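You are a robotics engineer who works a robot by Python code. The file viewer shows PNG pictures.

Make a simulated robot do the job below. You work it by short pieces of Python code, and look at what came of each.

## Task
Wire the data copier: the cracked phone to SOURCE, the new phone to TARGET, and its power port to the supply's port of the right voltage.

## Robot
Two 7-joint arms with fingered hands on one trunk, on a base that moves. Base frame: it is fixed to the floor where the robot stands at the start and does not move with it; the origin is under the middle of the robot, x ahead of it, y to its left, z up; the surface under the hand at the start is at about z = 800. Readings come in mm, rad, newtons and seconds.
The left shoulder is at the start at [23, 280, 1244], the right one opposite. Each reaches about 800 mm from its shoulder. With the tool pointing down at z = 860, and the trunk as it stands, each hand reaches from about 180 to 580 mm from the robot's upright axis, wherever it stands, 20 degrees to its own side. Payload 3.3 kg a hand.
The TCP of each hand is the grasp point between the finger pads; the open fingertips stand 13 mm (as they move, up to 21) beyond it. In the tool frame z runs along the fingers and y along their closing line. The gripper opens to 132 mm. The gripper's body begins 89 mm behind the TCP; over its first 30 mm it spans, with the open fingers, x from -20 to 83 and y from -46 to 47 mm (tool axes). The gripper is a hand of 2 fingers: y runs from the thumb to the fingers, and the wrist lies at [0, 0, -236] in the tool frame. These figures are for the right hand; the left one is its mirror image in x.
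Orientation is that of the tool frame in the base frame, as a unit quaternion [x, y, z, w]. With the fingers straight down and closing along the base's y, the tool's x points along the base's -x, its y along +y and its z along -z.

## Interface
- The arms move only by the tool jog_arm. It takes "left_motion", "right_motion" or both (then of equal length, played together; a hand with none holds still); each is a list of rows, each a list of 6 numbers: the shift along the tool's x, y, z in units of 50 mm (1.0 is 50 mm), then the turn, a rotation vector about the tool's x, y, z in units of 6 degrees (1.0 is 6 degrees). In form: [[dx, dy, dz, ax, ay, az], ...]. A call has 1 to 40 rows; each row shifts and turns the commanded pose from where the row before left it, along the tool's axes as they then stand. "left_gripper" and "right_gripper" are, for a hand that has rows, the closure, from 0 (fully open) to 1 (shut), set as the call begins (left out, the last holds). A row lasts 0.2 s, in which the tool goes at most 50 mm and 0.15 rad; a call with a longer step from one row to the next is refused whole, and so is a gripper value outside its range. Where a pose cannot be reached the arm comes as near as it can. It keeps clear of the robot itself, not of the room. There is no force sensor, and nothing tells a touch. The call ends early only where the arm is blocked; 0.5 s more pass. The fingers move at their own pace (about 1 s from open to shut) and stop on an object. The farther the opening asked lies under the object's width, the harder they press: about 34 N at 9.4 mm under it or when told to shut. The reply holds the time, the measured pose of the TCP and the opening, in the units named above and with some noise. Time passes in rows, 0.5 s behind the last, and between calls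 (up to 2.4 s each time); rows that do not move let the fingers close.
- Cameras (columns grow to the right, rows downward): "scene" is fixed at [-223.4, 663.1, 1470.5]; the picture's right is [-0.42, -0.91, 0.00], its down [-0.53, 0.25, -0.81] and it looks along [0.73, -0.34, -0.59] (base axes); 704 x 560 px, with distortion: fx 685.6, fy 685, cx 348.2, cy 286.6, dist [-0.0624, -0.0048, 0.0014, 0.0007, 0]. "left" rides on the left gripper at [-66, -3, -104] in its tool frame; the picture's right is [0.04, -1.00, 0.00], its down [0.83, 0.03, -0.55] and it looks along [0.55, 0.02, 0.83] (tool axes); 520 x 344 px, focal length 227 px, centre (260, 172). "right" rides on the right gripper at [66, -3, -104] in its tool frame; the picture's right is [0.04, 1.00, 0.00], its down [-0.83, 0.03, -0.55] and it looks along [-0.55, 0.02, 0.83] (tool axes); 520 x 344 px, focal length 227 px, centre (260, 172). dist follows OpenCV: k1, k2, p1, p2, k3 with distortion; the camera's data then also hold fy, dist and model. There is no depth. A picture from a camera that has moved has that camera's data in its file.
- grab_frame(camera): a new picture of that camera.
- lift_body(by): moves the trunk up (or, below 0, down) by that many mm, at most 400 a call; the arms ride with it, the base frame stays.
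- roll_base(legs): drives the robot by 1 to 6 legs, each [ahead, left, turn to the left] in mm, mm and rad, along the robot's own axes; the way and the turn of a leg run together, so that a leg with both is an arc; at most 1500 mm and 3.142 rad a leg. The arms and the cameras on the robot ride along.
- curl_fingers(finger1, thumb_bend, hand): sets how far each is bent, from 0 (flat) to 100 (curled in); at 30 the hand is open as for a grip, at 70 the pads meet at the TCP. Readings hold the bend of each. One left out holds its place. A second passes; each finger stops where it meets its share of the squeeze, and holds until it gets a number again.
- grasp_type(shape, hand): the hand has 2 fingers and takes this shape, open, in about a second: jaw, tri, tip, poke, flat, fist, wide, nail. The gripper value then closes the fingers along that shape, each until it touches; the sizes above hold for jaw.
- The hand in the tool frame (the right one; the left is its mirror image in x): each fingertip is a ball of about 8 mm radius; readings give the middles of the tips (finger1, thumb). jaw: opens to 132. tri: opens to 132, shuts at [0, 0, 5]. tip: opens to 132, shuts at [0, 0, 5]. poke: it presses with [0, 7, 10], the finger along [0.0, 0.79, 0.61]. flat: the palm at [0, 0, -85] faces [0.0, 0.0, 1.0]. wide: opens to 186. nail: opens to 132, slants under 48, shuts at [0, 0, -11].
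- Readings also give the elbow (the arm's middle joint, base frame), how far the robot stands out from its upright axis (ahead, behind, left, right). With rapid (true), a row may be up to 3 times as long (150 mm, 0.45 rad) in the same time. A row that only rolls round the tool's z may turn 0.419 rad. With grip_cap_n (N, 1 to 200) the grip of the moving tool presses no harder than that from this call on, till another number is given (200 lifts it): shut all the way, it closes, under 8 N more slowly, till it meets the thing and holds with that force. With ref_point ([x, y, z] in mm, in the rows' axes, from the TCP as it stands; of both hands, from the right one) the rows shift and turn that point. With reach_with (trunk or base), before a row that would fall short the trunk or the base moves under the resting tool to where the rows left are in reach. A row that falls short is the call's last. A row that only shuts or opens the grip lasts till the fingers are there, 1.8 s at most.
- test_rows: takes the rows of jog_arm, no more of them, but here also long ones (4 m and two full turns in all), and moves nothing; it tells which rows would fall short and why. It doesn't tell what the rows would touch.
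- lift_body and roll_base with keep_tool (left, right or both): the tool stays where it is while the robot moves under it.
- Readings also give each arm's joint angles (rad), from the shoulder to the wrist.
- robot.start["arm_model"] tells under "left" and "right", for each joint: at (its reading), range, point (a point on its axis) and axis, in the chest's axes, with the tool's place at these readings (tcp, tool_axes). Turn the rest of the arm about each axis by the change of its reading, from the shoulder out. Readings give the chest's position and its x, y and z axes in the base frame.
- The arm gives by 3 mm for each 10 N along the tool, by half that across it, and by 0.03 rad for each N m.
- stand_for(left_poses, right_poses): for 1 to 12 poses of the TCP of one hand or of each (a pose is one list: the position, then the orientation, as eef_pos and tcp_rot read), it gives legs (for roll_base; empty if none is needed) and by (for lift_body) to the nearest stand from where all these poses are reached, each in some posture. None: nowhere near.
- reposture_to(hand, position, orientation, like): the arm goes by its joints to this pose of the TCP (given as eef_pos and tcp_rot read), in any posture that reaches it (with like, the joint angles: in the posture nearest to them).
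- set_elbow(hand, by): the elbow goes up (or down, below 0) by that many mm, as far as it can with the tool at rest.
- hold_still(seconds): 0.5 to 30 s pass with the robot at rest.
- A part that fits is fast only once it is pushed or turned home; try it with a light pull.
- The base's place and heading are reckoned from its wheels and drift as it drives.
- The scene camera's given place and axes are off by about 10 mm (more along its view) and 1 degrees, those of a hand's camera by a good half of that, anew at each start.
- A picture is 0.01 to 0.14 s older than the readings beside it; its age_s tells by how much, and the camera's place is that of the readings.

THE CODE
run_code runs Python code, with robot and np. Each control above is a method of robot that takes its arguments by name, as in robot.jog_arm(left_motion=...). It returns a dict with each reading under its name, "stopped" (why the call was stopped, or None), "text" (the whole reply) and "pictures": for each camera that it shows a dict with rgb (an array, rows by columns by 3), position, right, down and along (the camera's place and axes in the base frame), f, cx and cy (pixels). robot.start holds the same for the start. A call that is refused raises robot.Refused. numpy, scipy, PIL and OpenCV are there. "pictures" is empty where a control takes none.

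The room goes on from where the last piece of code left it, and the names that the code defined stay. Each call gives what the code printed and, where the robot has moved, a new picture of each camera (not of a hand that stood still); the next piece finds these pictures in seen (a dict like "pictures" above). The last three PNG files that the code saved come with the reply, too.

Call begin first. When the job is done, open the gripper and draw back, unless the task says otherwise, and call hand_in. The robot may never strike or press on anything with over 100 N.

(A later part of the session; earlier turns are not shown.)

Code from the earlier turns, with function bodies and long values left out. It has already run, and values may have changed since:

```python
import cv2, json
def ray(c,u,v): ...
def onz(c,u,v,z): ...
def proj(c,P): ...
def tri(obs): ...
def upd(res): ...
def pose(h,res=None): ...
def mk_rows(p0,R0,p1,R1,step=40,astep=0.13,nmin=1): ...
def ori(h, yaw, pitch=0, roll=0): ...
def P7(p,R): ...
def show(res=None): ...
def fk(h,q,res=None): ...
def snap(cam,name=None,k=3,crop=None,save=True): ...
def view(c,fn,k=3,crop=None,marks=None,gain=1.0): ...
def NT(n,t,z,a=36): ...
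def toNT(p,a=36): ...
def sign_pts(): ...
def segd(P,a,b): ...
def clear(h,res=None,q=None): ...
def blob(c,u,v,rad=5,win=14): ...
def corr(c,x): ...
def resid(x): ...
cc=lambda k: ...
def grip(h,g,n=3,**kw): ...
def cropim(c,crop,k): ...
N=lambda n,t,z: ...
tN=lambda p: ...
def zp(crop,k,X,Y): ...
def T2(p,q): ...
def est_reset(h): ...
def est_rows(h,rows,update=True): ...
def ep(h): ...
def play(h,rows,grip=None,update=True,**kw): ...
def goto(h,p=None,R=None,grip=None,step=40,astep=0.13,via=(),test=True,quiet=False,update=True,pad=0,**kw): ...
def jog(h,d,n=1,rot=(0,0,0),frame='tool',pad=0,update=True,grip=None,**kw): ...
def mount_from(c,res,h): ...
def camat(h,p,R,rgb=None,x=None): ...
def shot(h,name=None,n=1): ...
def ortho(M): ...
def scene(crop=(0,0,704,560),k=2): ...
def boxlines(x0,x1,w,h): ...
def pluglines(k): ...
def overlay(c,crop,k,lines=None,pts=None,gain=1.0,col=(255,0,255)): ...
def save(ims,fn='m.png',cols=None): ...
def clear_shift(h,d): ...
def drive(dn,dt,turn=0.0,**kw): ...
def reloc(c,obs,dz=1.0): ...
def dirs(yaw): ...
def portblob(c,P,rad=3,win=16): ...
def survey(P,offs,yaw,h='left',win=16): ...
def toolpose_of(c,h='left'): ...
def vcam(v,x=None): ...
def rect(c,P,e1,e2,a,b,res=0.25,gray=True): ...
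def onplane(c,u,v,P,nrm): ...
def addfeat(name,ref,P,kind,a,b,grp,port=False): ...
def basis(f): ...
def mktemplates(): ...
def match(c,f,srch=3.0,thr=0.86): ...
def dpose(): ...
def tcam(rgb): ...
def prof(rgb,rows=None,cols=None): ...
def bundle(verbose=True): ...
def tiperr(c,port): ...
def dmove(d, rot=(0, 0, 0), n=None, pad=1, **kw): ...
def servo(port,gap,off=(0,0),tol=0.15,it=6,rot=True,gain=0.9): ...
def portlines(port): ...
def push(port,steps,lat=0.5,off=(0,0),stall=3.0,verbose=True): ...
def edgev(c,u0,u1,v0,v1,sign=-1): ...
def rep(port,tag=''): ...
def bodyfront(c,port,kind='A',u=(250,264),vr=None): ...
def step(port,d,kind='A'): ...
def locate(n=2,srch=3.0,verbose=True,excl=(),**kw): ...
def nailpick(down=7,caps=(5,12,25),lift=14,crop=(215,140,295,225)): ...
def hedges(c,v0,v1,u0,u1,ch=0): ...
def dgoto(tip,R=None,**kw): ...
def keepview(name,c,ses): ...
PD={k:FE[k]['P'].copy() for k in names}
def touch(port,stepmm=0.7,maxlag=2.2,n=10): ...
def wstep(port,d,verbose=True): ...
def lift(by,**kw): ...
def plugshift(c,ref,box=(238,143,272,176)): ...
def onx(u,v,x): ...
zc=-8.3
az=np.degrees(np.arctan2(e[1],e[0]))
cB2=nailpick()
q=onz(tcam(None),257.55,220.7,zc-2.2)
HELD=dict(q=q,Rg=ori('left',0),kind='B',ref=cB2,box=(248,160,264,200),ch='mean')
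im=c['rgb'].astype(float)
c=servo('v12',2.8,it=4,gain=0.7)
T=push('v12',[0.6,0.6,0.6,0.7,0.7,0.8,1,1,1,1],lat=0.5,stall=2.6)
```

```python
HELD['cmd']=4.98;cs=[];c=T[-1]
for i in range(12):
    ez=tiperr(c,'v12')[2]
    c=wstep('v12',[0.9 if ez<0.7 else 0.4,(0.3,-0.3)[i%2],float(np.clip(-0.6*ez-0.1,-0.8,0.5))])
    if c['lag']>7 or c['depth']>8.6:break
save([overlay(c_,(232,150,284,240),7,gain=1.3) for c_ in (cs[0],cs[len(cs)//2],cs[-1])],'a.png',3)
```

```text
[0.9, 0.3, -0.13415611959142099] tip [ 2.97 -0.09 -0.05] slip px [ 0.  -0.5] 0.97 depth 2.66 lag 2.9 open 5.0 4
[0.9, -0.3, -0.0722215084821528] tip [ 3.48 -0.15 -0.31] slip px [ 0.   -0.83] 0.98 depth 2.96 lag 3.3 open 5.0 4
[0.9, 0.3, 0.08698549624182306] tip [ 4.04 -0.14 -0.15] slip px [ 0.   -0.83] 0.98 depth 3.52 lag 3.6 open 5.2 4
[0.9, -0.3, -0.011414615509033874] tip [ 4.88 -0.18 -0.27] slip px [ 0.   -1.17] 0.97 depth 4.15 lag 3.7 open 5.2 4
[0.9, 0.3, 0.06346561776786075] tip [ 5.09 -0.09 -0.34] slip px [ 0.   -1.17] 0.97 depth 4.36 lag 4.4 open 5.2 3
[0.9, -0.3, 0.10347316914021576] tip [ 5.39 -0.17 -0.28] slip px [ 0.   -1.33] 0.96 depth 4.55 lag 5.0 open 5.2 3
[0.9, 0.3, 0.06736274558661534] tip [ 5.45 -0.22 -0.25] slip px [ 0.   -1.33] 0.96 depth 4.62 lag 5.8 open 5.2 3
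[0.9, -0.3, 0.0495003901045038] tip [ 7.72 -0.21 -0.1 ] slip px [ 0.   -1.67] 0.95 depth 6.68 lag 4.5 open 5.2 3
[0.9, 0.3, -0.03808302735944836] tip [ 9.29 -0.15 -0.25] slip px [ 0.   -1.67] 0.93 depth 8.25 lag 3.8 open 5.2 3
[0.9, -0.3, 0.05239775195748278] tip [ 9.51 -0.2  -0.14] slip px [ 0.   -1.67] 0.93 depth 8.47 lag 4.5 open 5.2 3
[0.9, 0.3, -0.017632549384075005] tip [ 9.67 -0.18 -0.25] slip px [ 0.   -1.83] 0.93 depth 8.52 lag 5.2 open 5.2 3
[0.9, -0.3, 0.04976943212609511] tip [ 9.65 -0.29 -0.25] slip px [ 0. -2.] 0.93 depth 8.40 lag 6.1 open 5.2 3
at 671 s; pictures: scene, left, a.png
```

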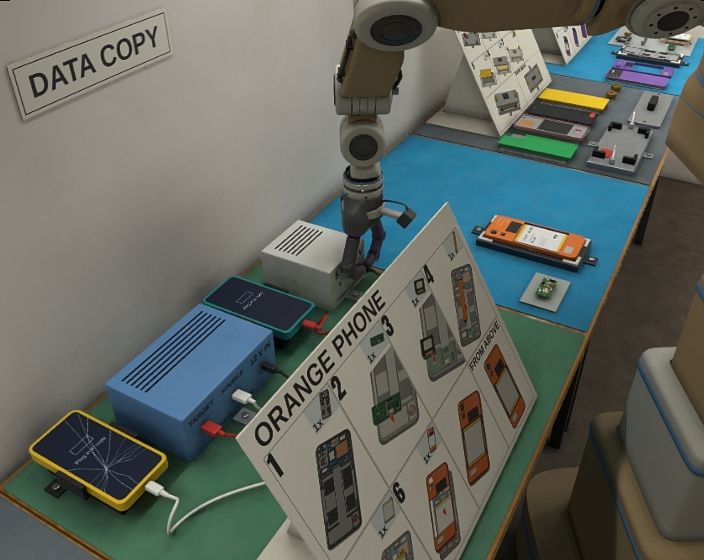

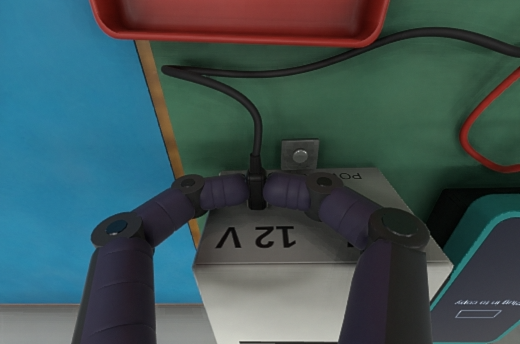

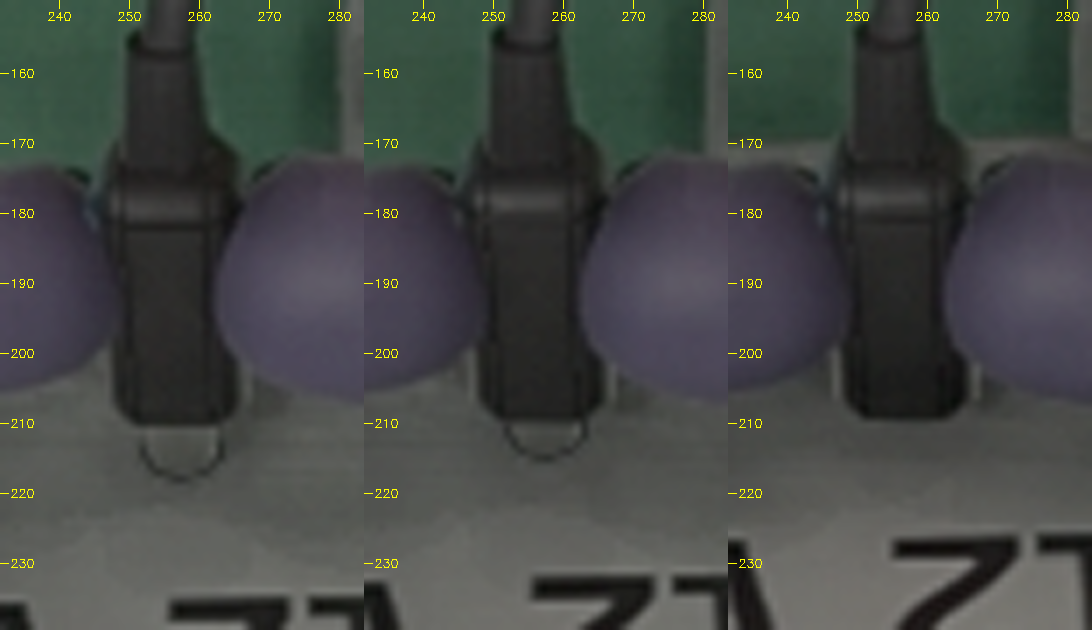

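```python
for d in ([0.7,0,0.2],[0.6,0,-0.3]):
    c=wstep('v12',d)
i0=len(cs)-1
for d in ([-2.5,0,0.2],[-2.5,0,0.3],[-2,0,0.3],[-1.3,0,0.1],[-1.0,0,0]):
    c=wstep('v12',d)
    if c['lag']<-0.9:break
save([overlay(c_,(232,150,284,240),7,gain=1.3) for c_ in (cs[i0],cs[-3],cs[-1])],'a.png',3)
c=wstep('v12',[1.5,0,-0.2]);c=wstep('v12',[0.5,0,0])
```

```text
[0.7, 0, 0.2] tip [ 9.95 -0.29 -0.42] slip px [ 0.  -2.5] 0.91 depth 8.39 lag 6.5 open 5.1 3
[0.6, 0, -0.3] tip [ 9.97 -0.29 -0.45] slip px [ 0.  -2.5] 0.92 depth 8.41 lag 7.1 open 5.2 3
[-2.5, 0, 0.2] tip [ 9.78 -0.3  -0.31] slip px [ 0.17 -2.33] 0.92 depth 8.32 lag 4.8 open 5.1 3
[-2.5, 0, 0.3] tip [ 9.66 -0.33 -0.07] slip px [ 0.17 -2.17] 0.92 depth 8.31 lag 2.4 open 4.9 3
[-2, 0, 0.3] tip [ 9.59 -0.32  0.06] slip px [ 0.17 -2.17] 0.92 depth 8.24 lag 0.5 open 4.8 3
[-1.3, 0, 0.1] tip [ 9.39 -0.34  0.42] slip px [ 0.17 -1.83] 0.93 depth 8.24 lag -0.6 open 4.5 3
[-1.0, 0, 0] tip [ 9.21 -0.27  0.48] slip px [ 0.17 -1.5 ] 0.93 depth 8.27 lag -1.4 open 4.7 3
[1.5, 0, -0.2] tip [ 9.34 -0.31  0.41] slip px [ 0.17 -1.5 ] 0.92 depth 8.40 lag -0.1 open 4.7 3
[0.5, 0, 0] tip [ 9.3  -0.34  0.45] slip px [ 0.17 -1.5 ] 0.92 depth 8.37 lag 0.5 open 4.7 3
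at 675 s; pictures: scene, a.png
```

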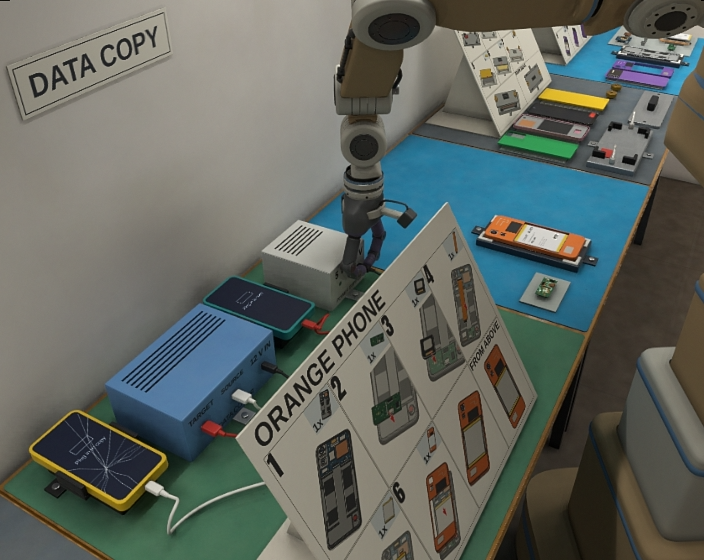

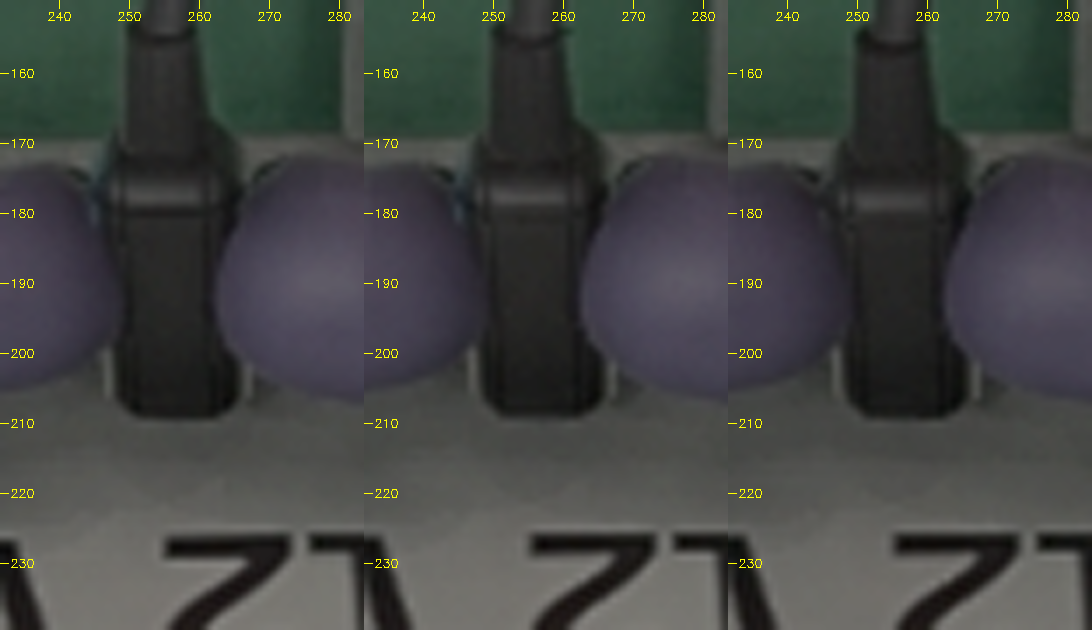

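```python
grip('left',0.85,4)
jog('left',[-2,0,-10],2,update=False,pad=0)
jog('left',[-4,0,-20],2,update=False,pad=1);est_reset('left')
goto('left',N(612,-117,895),ori('left',35.3),step=20,pad=1)
c1=shot('left',n=2)
goto('left',N(688,-117,892),ori('left',35.3),step=20,pad=2)
cv=shot('left',n=4)
save([overlay(c1,(150,90,400,260),3.6),overlay(cv,(205,0,305,100),7,gain=1.2)],'a.png',1) if False else None
save([overlay(c1,(150,90,400,260),3.6)],'a.png',1);save([overlay(cv,(205,0,305,100),8,gain=1.2)],'b.png',1)
```

```text
grip 0.85 open 19.8 [[-0.6, 17.9, -11.5], [-0.1, -19.1, -11.6]] [70.0, 54.0]
left NT [ 612.27 -117.17  894.53] innov [ 0.61  0.04 -0.9 ] [-0.18  0.18 -0.02] q [0.686, 1.789, -1.415, 1.843, -0.831, -0.01, 1.079] elb [424.6, 300.7, 1337.6] open 19.8
left NT [ 688.42 -117.34  892.5 ] innov [ 1.19 -0.08  1.1 ] [-0.07  0.22 -0.02] q [0.703, 1.625, -1.281, 1.415, -1.0, 0.127, 0.848] elb [452.0, 285.5, 1304.0] open 19.8
at 681 s; pictures: scene, left, a.png, b.png
```

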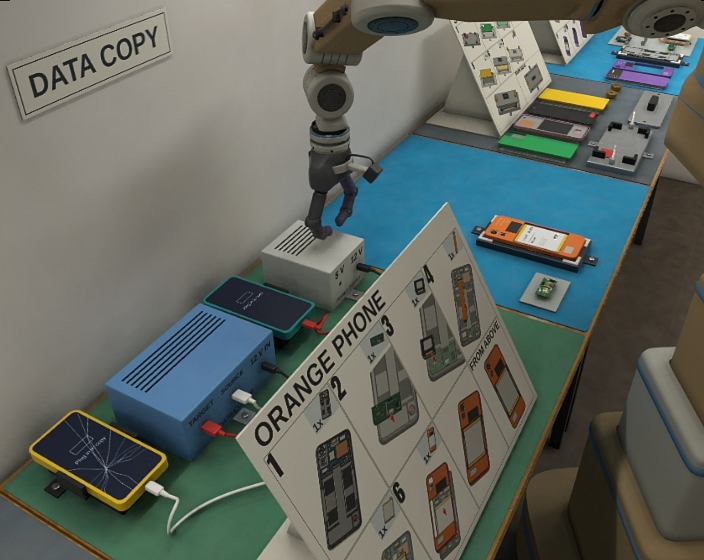

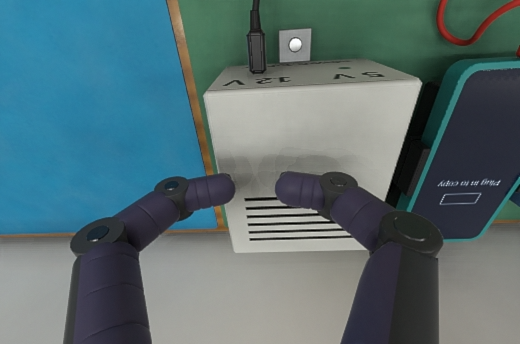

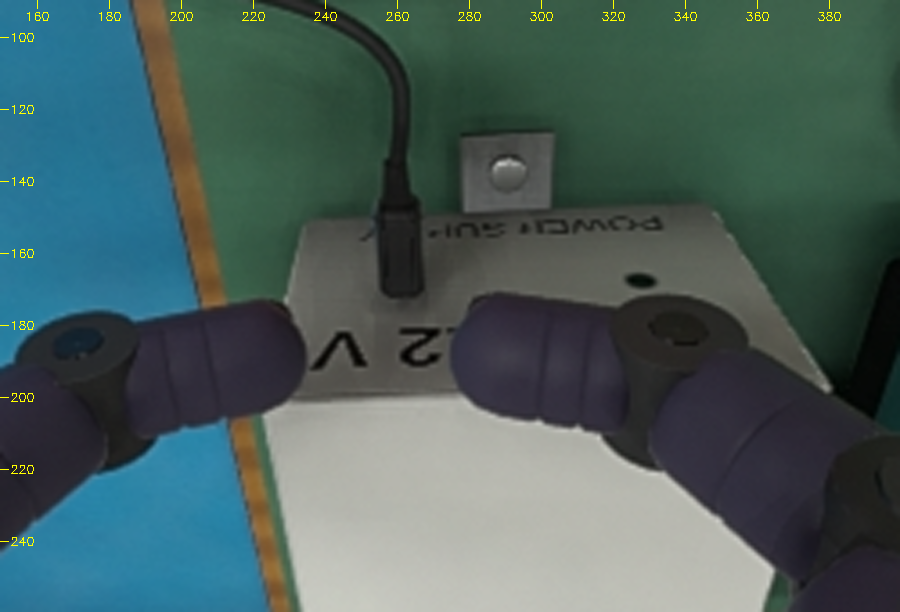

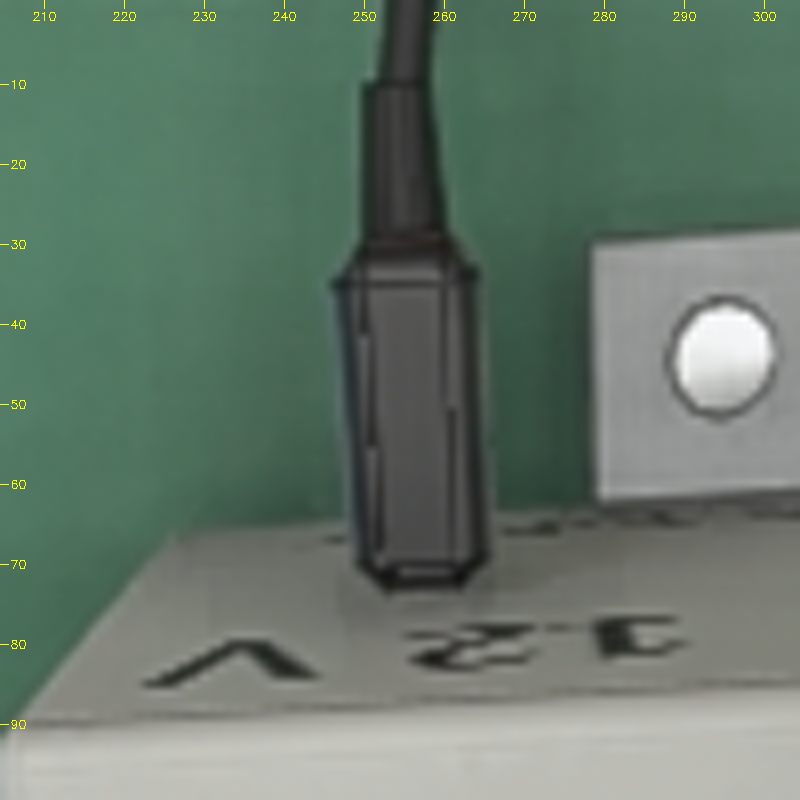

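```python
goto('left',N(712,-117,892),ori('left',35.3),step=20,pad=2);cv2_=shot('left',n=4)
goto('left',N(690,-117,925),ori('left',35.3),step=20)
drive(0,265)
goto('left',N(712,148,892),ori('left',35.3),step=20,pad=2);cp=shot('left',n=4)
goto('left',N(700,50,892),ori('left',35.3),step=20,pad=2);ct=shot('left',n=4)
save([overlay(x,(225,0,290,75),7,gain=1.3) for x in (cv2_,cp,ct)],'a.png',3)
```

```text
left NT [ 711.98 -116.92  892.13] innov [-0.2   0.15  0.4 ] [ 0.04  0.25 -0.02] q [0.73, 1.55, -1.236, 1.227, -1.08, 0.15, 0.728] elb [469.0, 281.7, 1287.6] open 19.8
left NT [ 690.13 -117.1   924.61] innov [ 0.56 -0.03 -1.3 ] [ 0.11  0.03 -0.13] q [0.744, 1.681, -1.216, 1.459, -1.103, 0.129, 0.841] elb [447.2, 291.2, 1316.2] open 19.8
base [ 34.65 -31.88] -22.63183290766752 left [691.26 151.88 925.  ] {'upper': 169, 'fore': 190, 'wrist': 204, 'hand': 185, 'cam': 142}
left NT [711.69 148.08 890.91] innov [-0.57 -0.22 -2.1 ] [-0.07  0.22 -0.02] q [0.714, 1.55, -1.22, 1.246, -1.077, 0.141, 0.744] elb [318.5, 501.8, 1290.4] open 19.8
left NT [700.28  50.31 892.88] innov [0.1  0.79 1.7 ] [-0.03  0.11 -0.02] q [0.86, 1.353, -1.121, 1.255, -1.286, -0.058, 0.874] elb [351.3, 475.0, 1258.7] open 19.8
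at 688 s; pictures: scene, right, left, a.png
```

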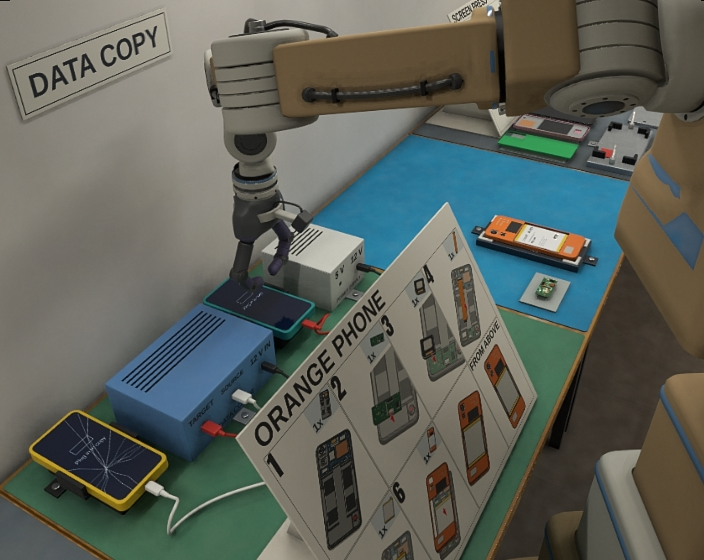

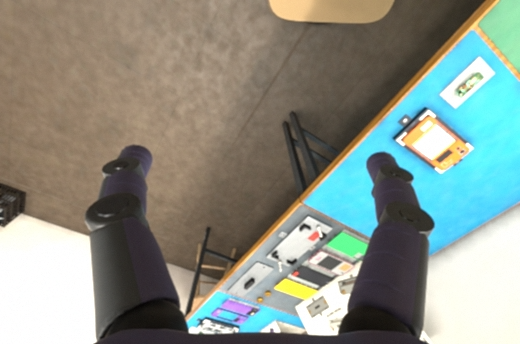

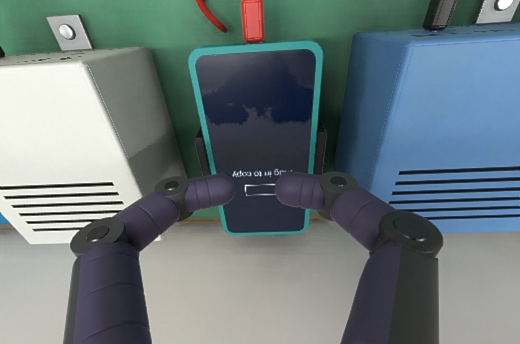

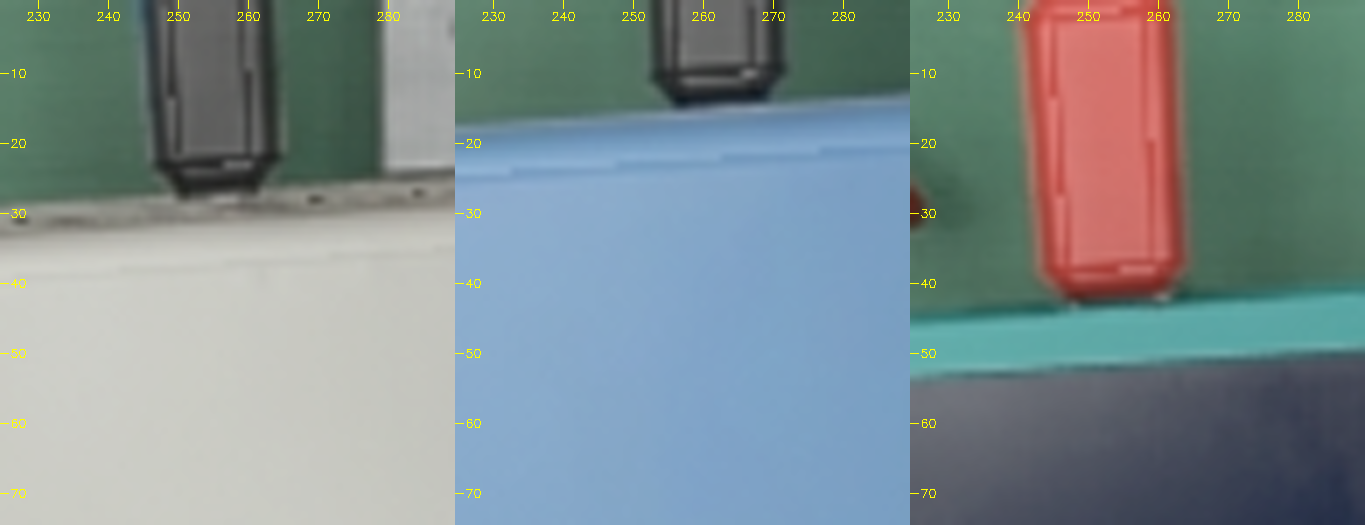

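```python
goto('left',N(692,148,895),ori('left',35.3),step=25,pad=2);cp=shot('left',n=4)
goto('left',N(692,180,925),ori('left',35.3),step=25)
drive(0,130)
goto('left',N(692,372,892),ori('left',35.3),step=25,pad=2);cy=shot('left',n=4)
save([overlay(cp,(220,0,500,90),4.6,gain=1.2)],'a.png',1);save([overlay(cy,(40,0,320,100),4.6,gain=1.2)],'b.png',1)
```

```text
left NT [692.46 147.44 894.43] innov [ 1.36 -0.37 -1.1 ] [-0.03  0.11 -0.02] q [0.649, 1.618, -1.208, 1.405, -1.018, 0.126, 0.845] elb [303.2, 510.4, 1300.8] open 19.8
left NT [691.52 180.63 925.19] innov [-1.95  0.62  0.5 ] [-0.03  0.11 -0.02] q [0.641, 1.744, -1.229, 1.457, -0.998, 0.201, 0.815] elb [281.7, 517.4, 1334.0] open 19.8
base [ 34.68 102.63] -22.803720246206765 left [691.14 312.47 924.7 ] {'upper': 178, 'fore': 195, 'wrist': 205, 'hand': 186, 'cam': 144}
left NT [691.93 372.2  892.33] innov [-0.3   0.22  0.6 ] [-0.07 -0.14  0.08] q [0.567, 1.749, -1.449, 1.34, -0.723, 0.326, 0.766] elb [201.6, 625.0, 1330.9] open 19.8
at 694 s; pictures: scene, right, left, a.png, b.png
```

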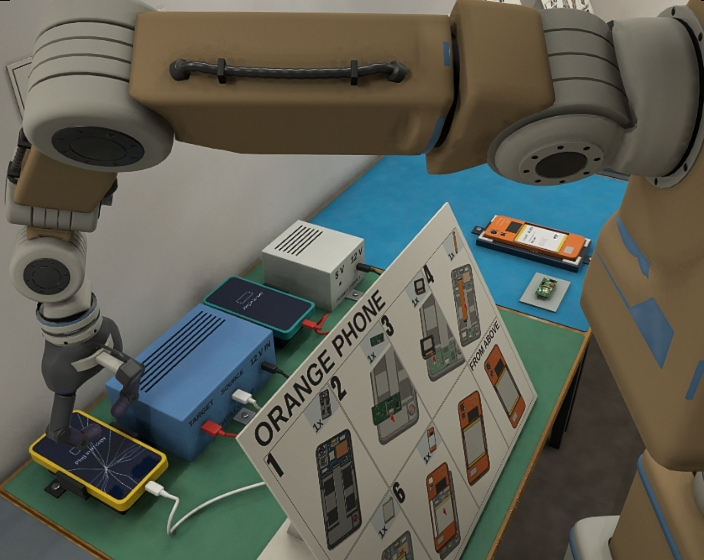

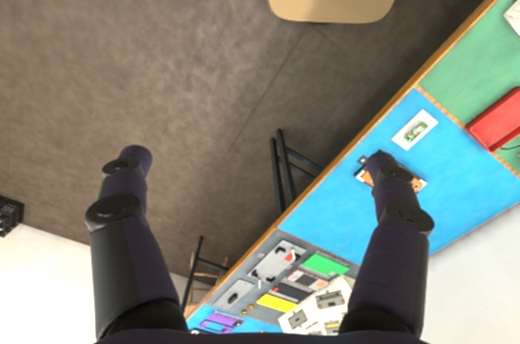

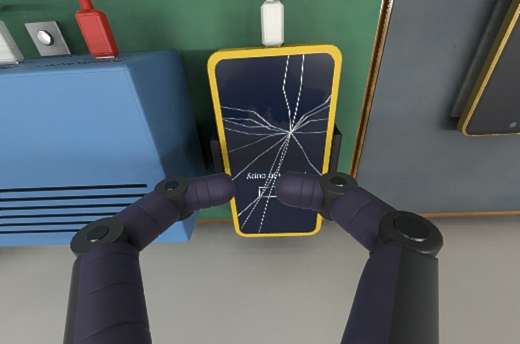

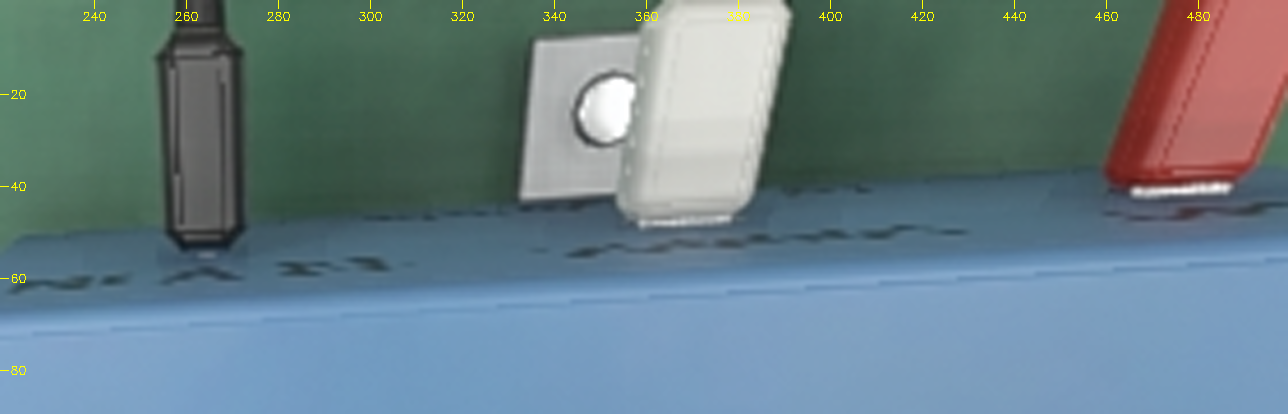

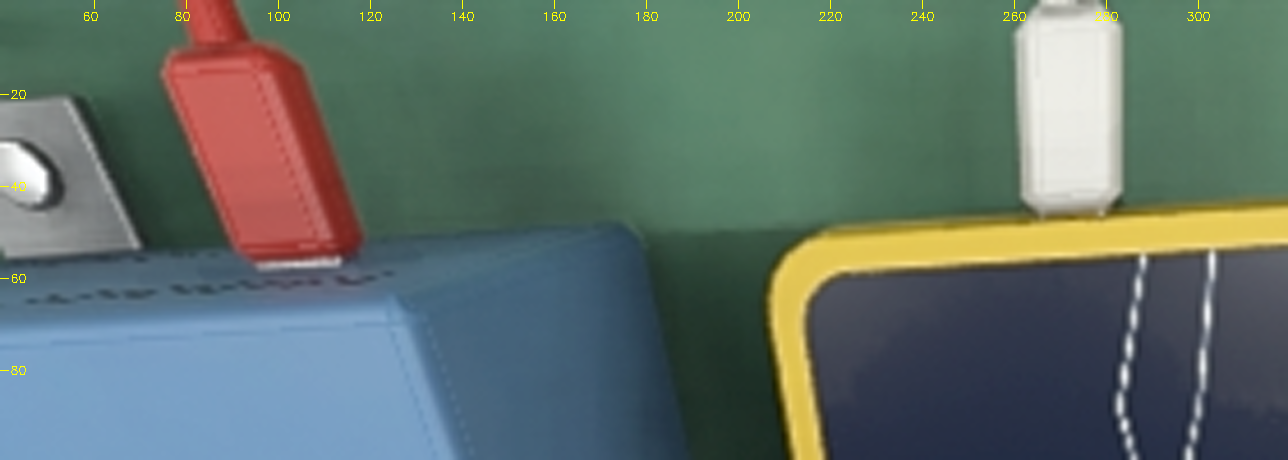

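```python
goto('left',N(660,280,985),ori('left',35.3),via=[(N(685,360,940),None)],step=25,pad=1);print(clear('left'))
upd(robot.grasp_type(shape='jaw',hand='left'));grip('left',0.0,4)
drive(0,-170)
co=shot('left',n=2)
drive(0,-260)
goto('left',N(600,-290,990),ori('left',20),step=25,pad=1);print(clear('left'))
upd(robot.hold_still(seconds=3))
s1=robot.grab_frame(camera='scene')['pictures']['scene']['rgb'];s0=robot.start['pictures']['scene']['rgb']
view(co,'a.png',2)
save([cv2.resize(np.ascontiguousarray(s0),None,fx=1.3,fy=1.3),cv2.resize(np.ascontiguousarray(s1),None,fx=1.3,fy=1.3)],'b.png',2)
```

```text
left NT [659.66 280.53 984.39] innov [-0.95  0.4  -1.  ] [ 0.03 -0.11  0.08] q [0.627, 1.873, -1.031, 1.745, -1.145, 0.173, 1.0] elb [187.4, 625.8, 1367.2] open 19.8
{'upper': 197, 'fore': 223, 'wrist': 205, 'hand': 154, 'cam': 109}
grip 0.0 open 131.1 [[0.1, 73.8, 4.7], [-0.7, -75.2, 4.1]] [30.0, 30.0]
base [ 35.69 -70.73] -22.918311805232932 left [659.2  109.88 983.  ] {'upper': 199, 'fore': 223, 'wrist': 204, 'hand': 152, 'cam': 107}
base [  32.77 -330.63] -22.345354010102106 left [ 658.52 -153.08  983.3 ] {'upper': 214, 'fore': 231, 'wrist': 237, 'hand': 192, 'cam': 164}
left NT [ 599.58 -289.91  989.93] innov [-0.56 -0.23 -0.1 ] [ 0.07  0.25 -0.08] q [-0.473, 1.829, 0.202, 2.004, -1.216, 0.089, 1.281] elb [511.7, 234.4, 1366.4] open 131.2
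{'upper': 230, 'fore': 260, 'wrist': 302, 'hand': 262, 'cam': 245}
at 707 s; pictures: scene, right, left, a.png, b.png
```

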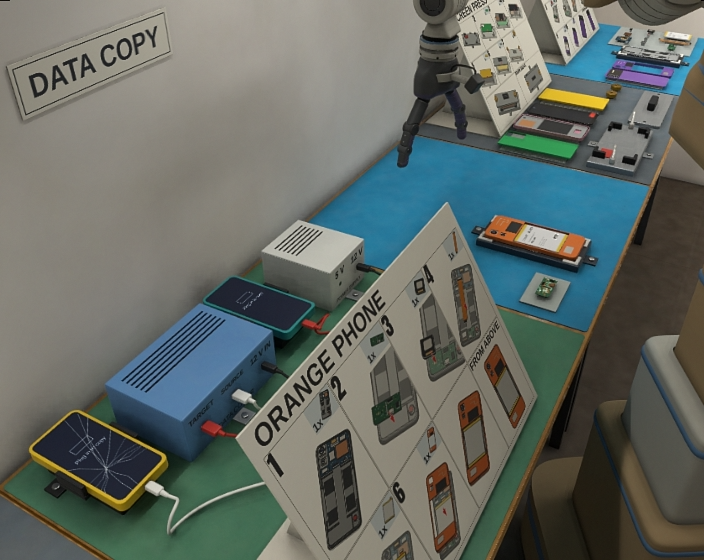

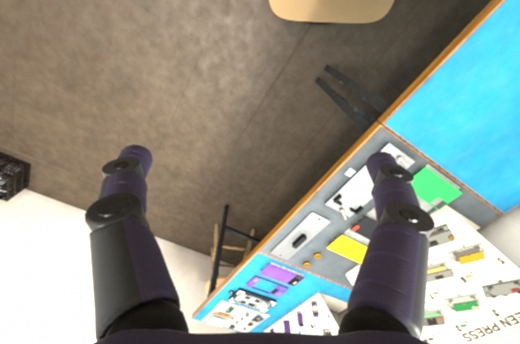

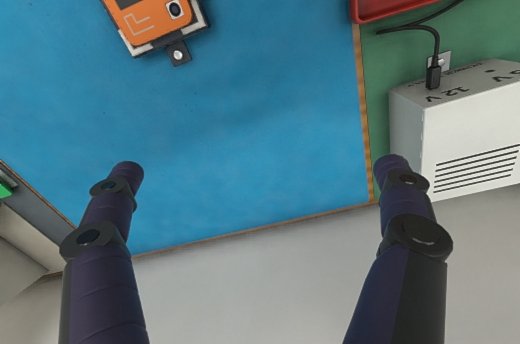

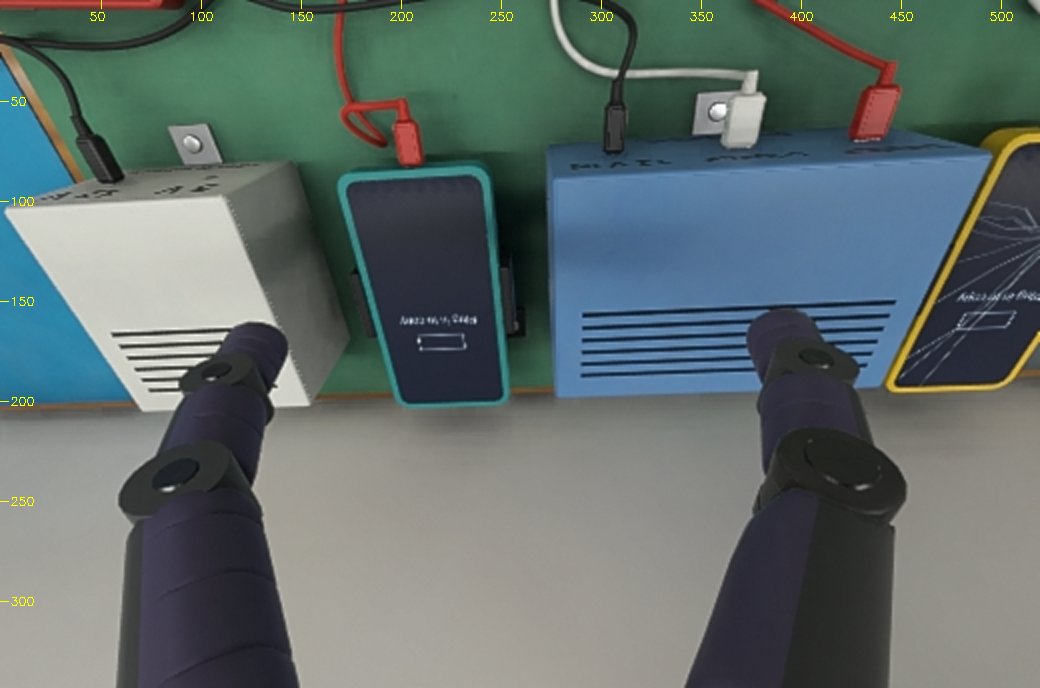

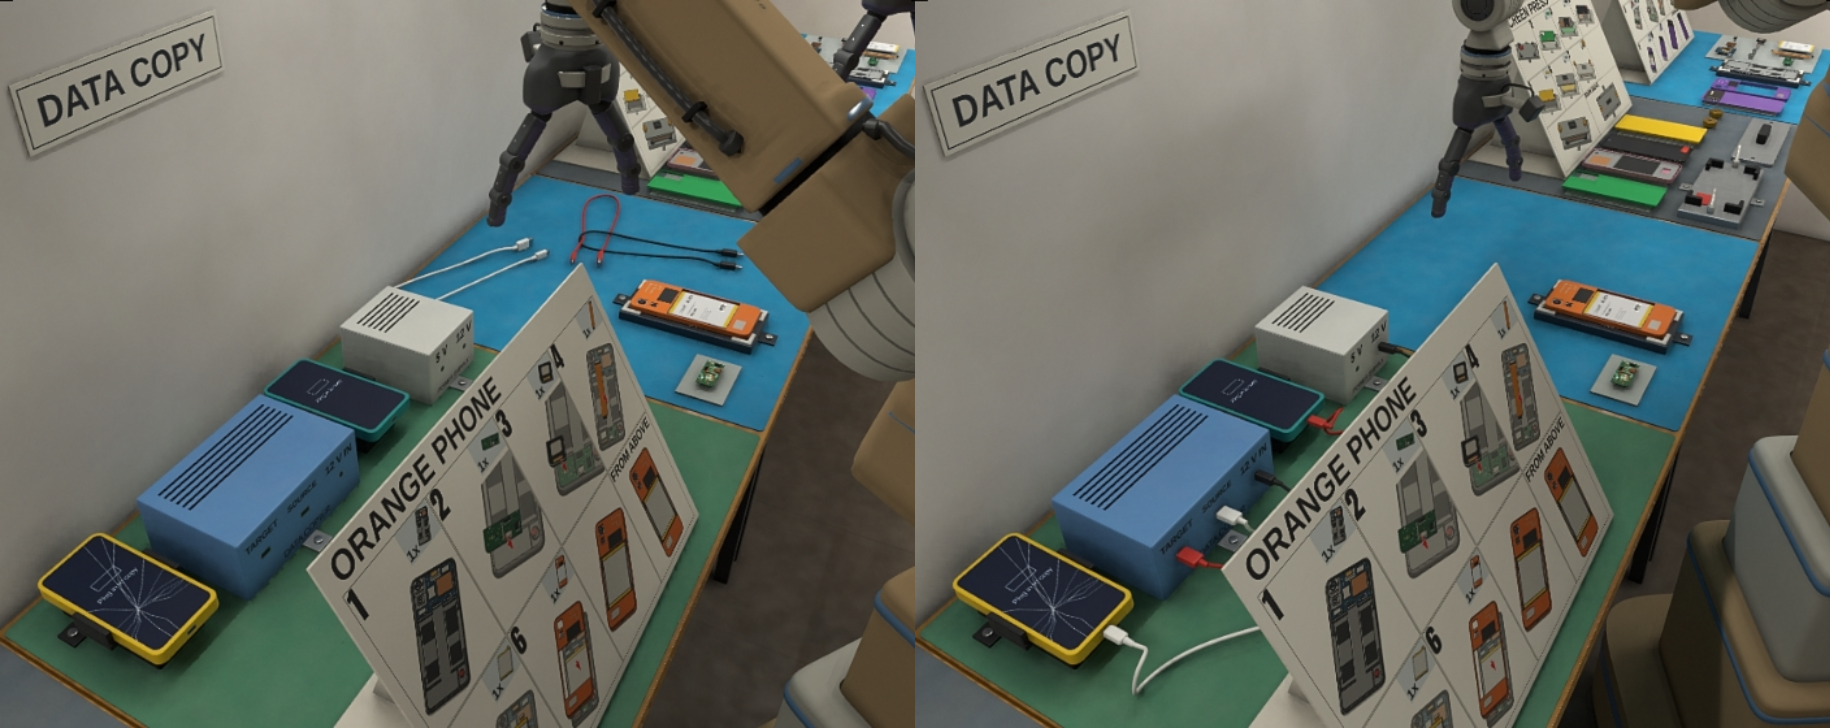

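Request:
hand_in()

```text
Handed in.
```

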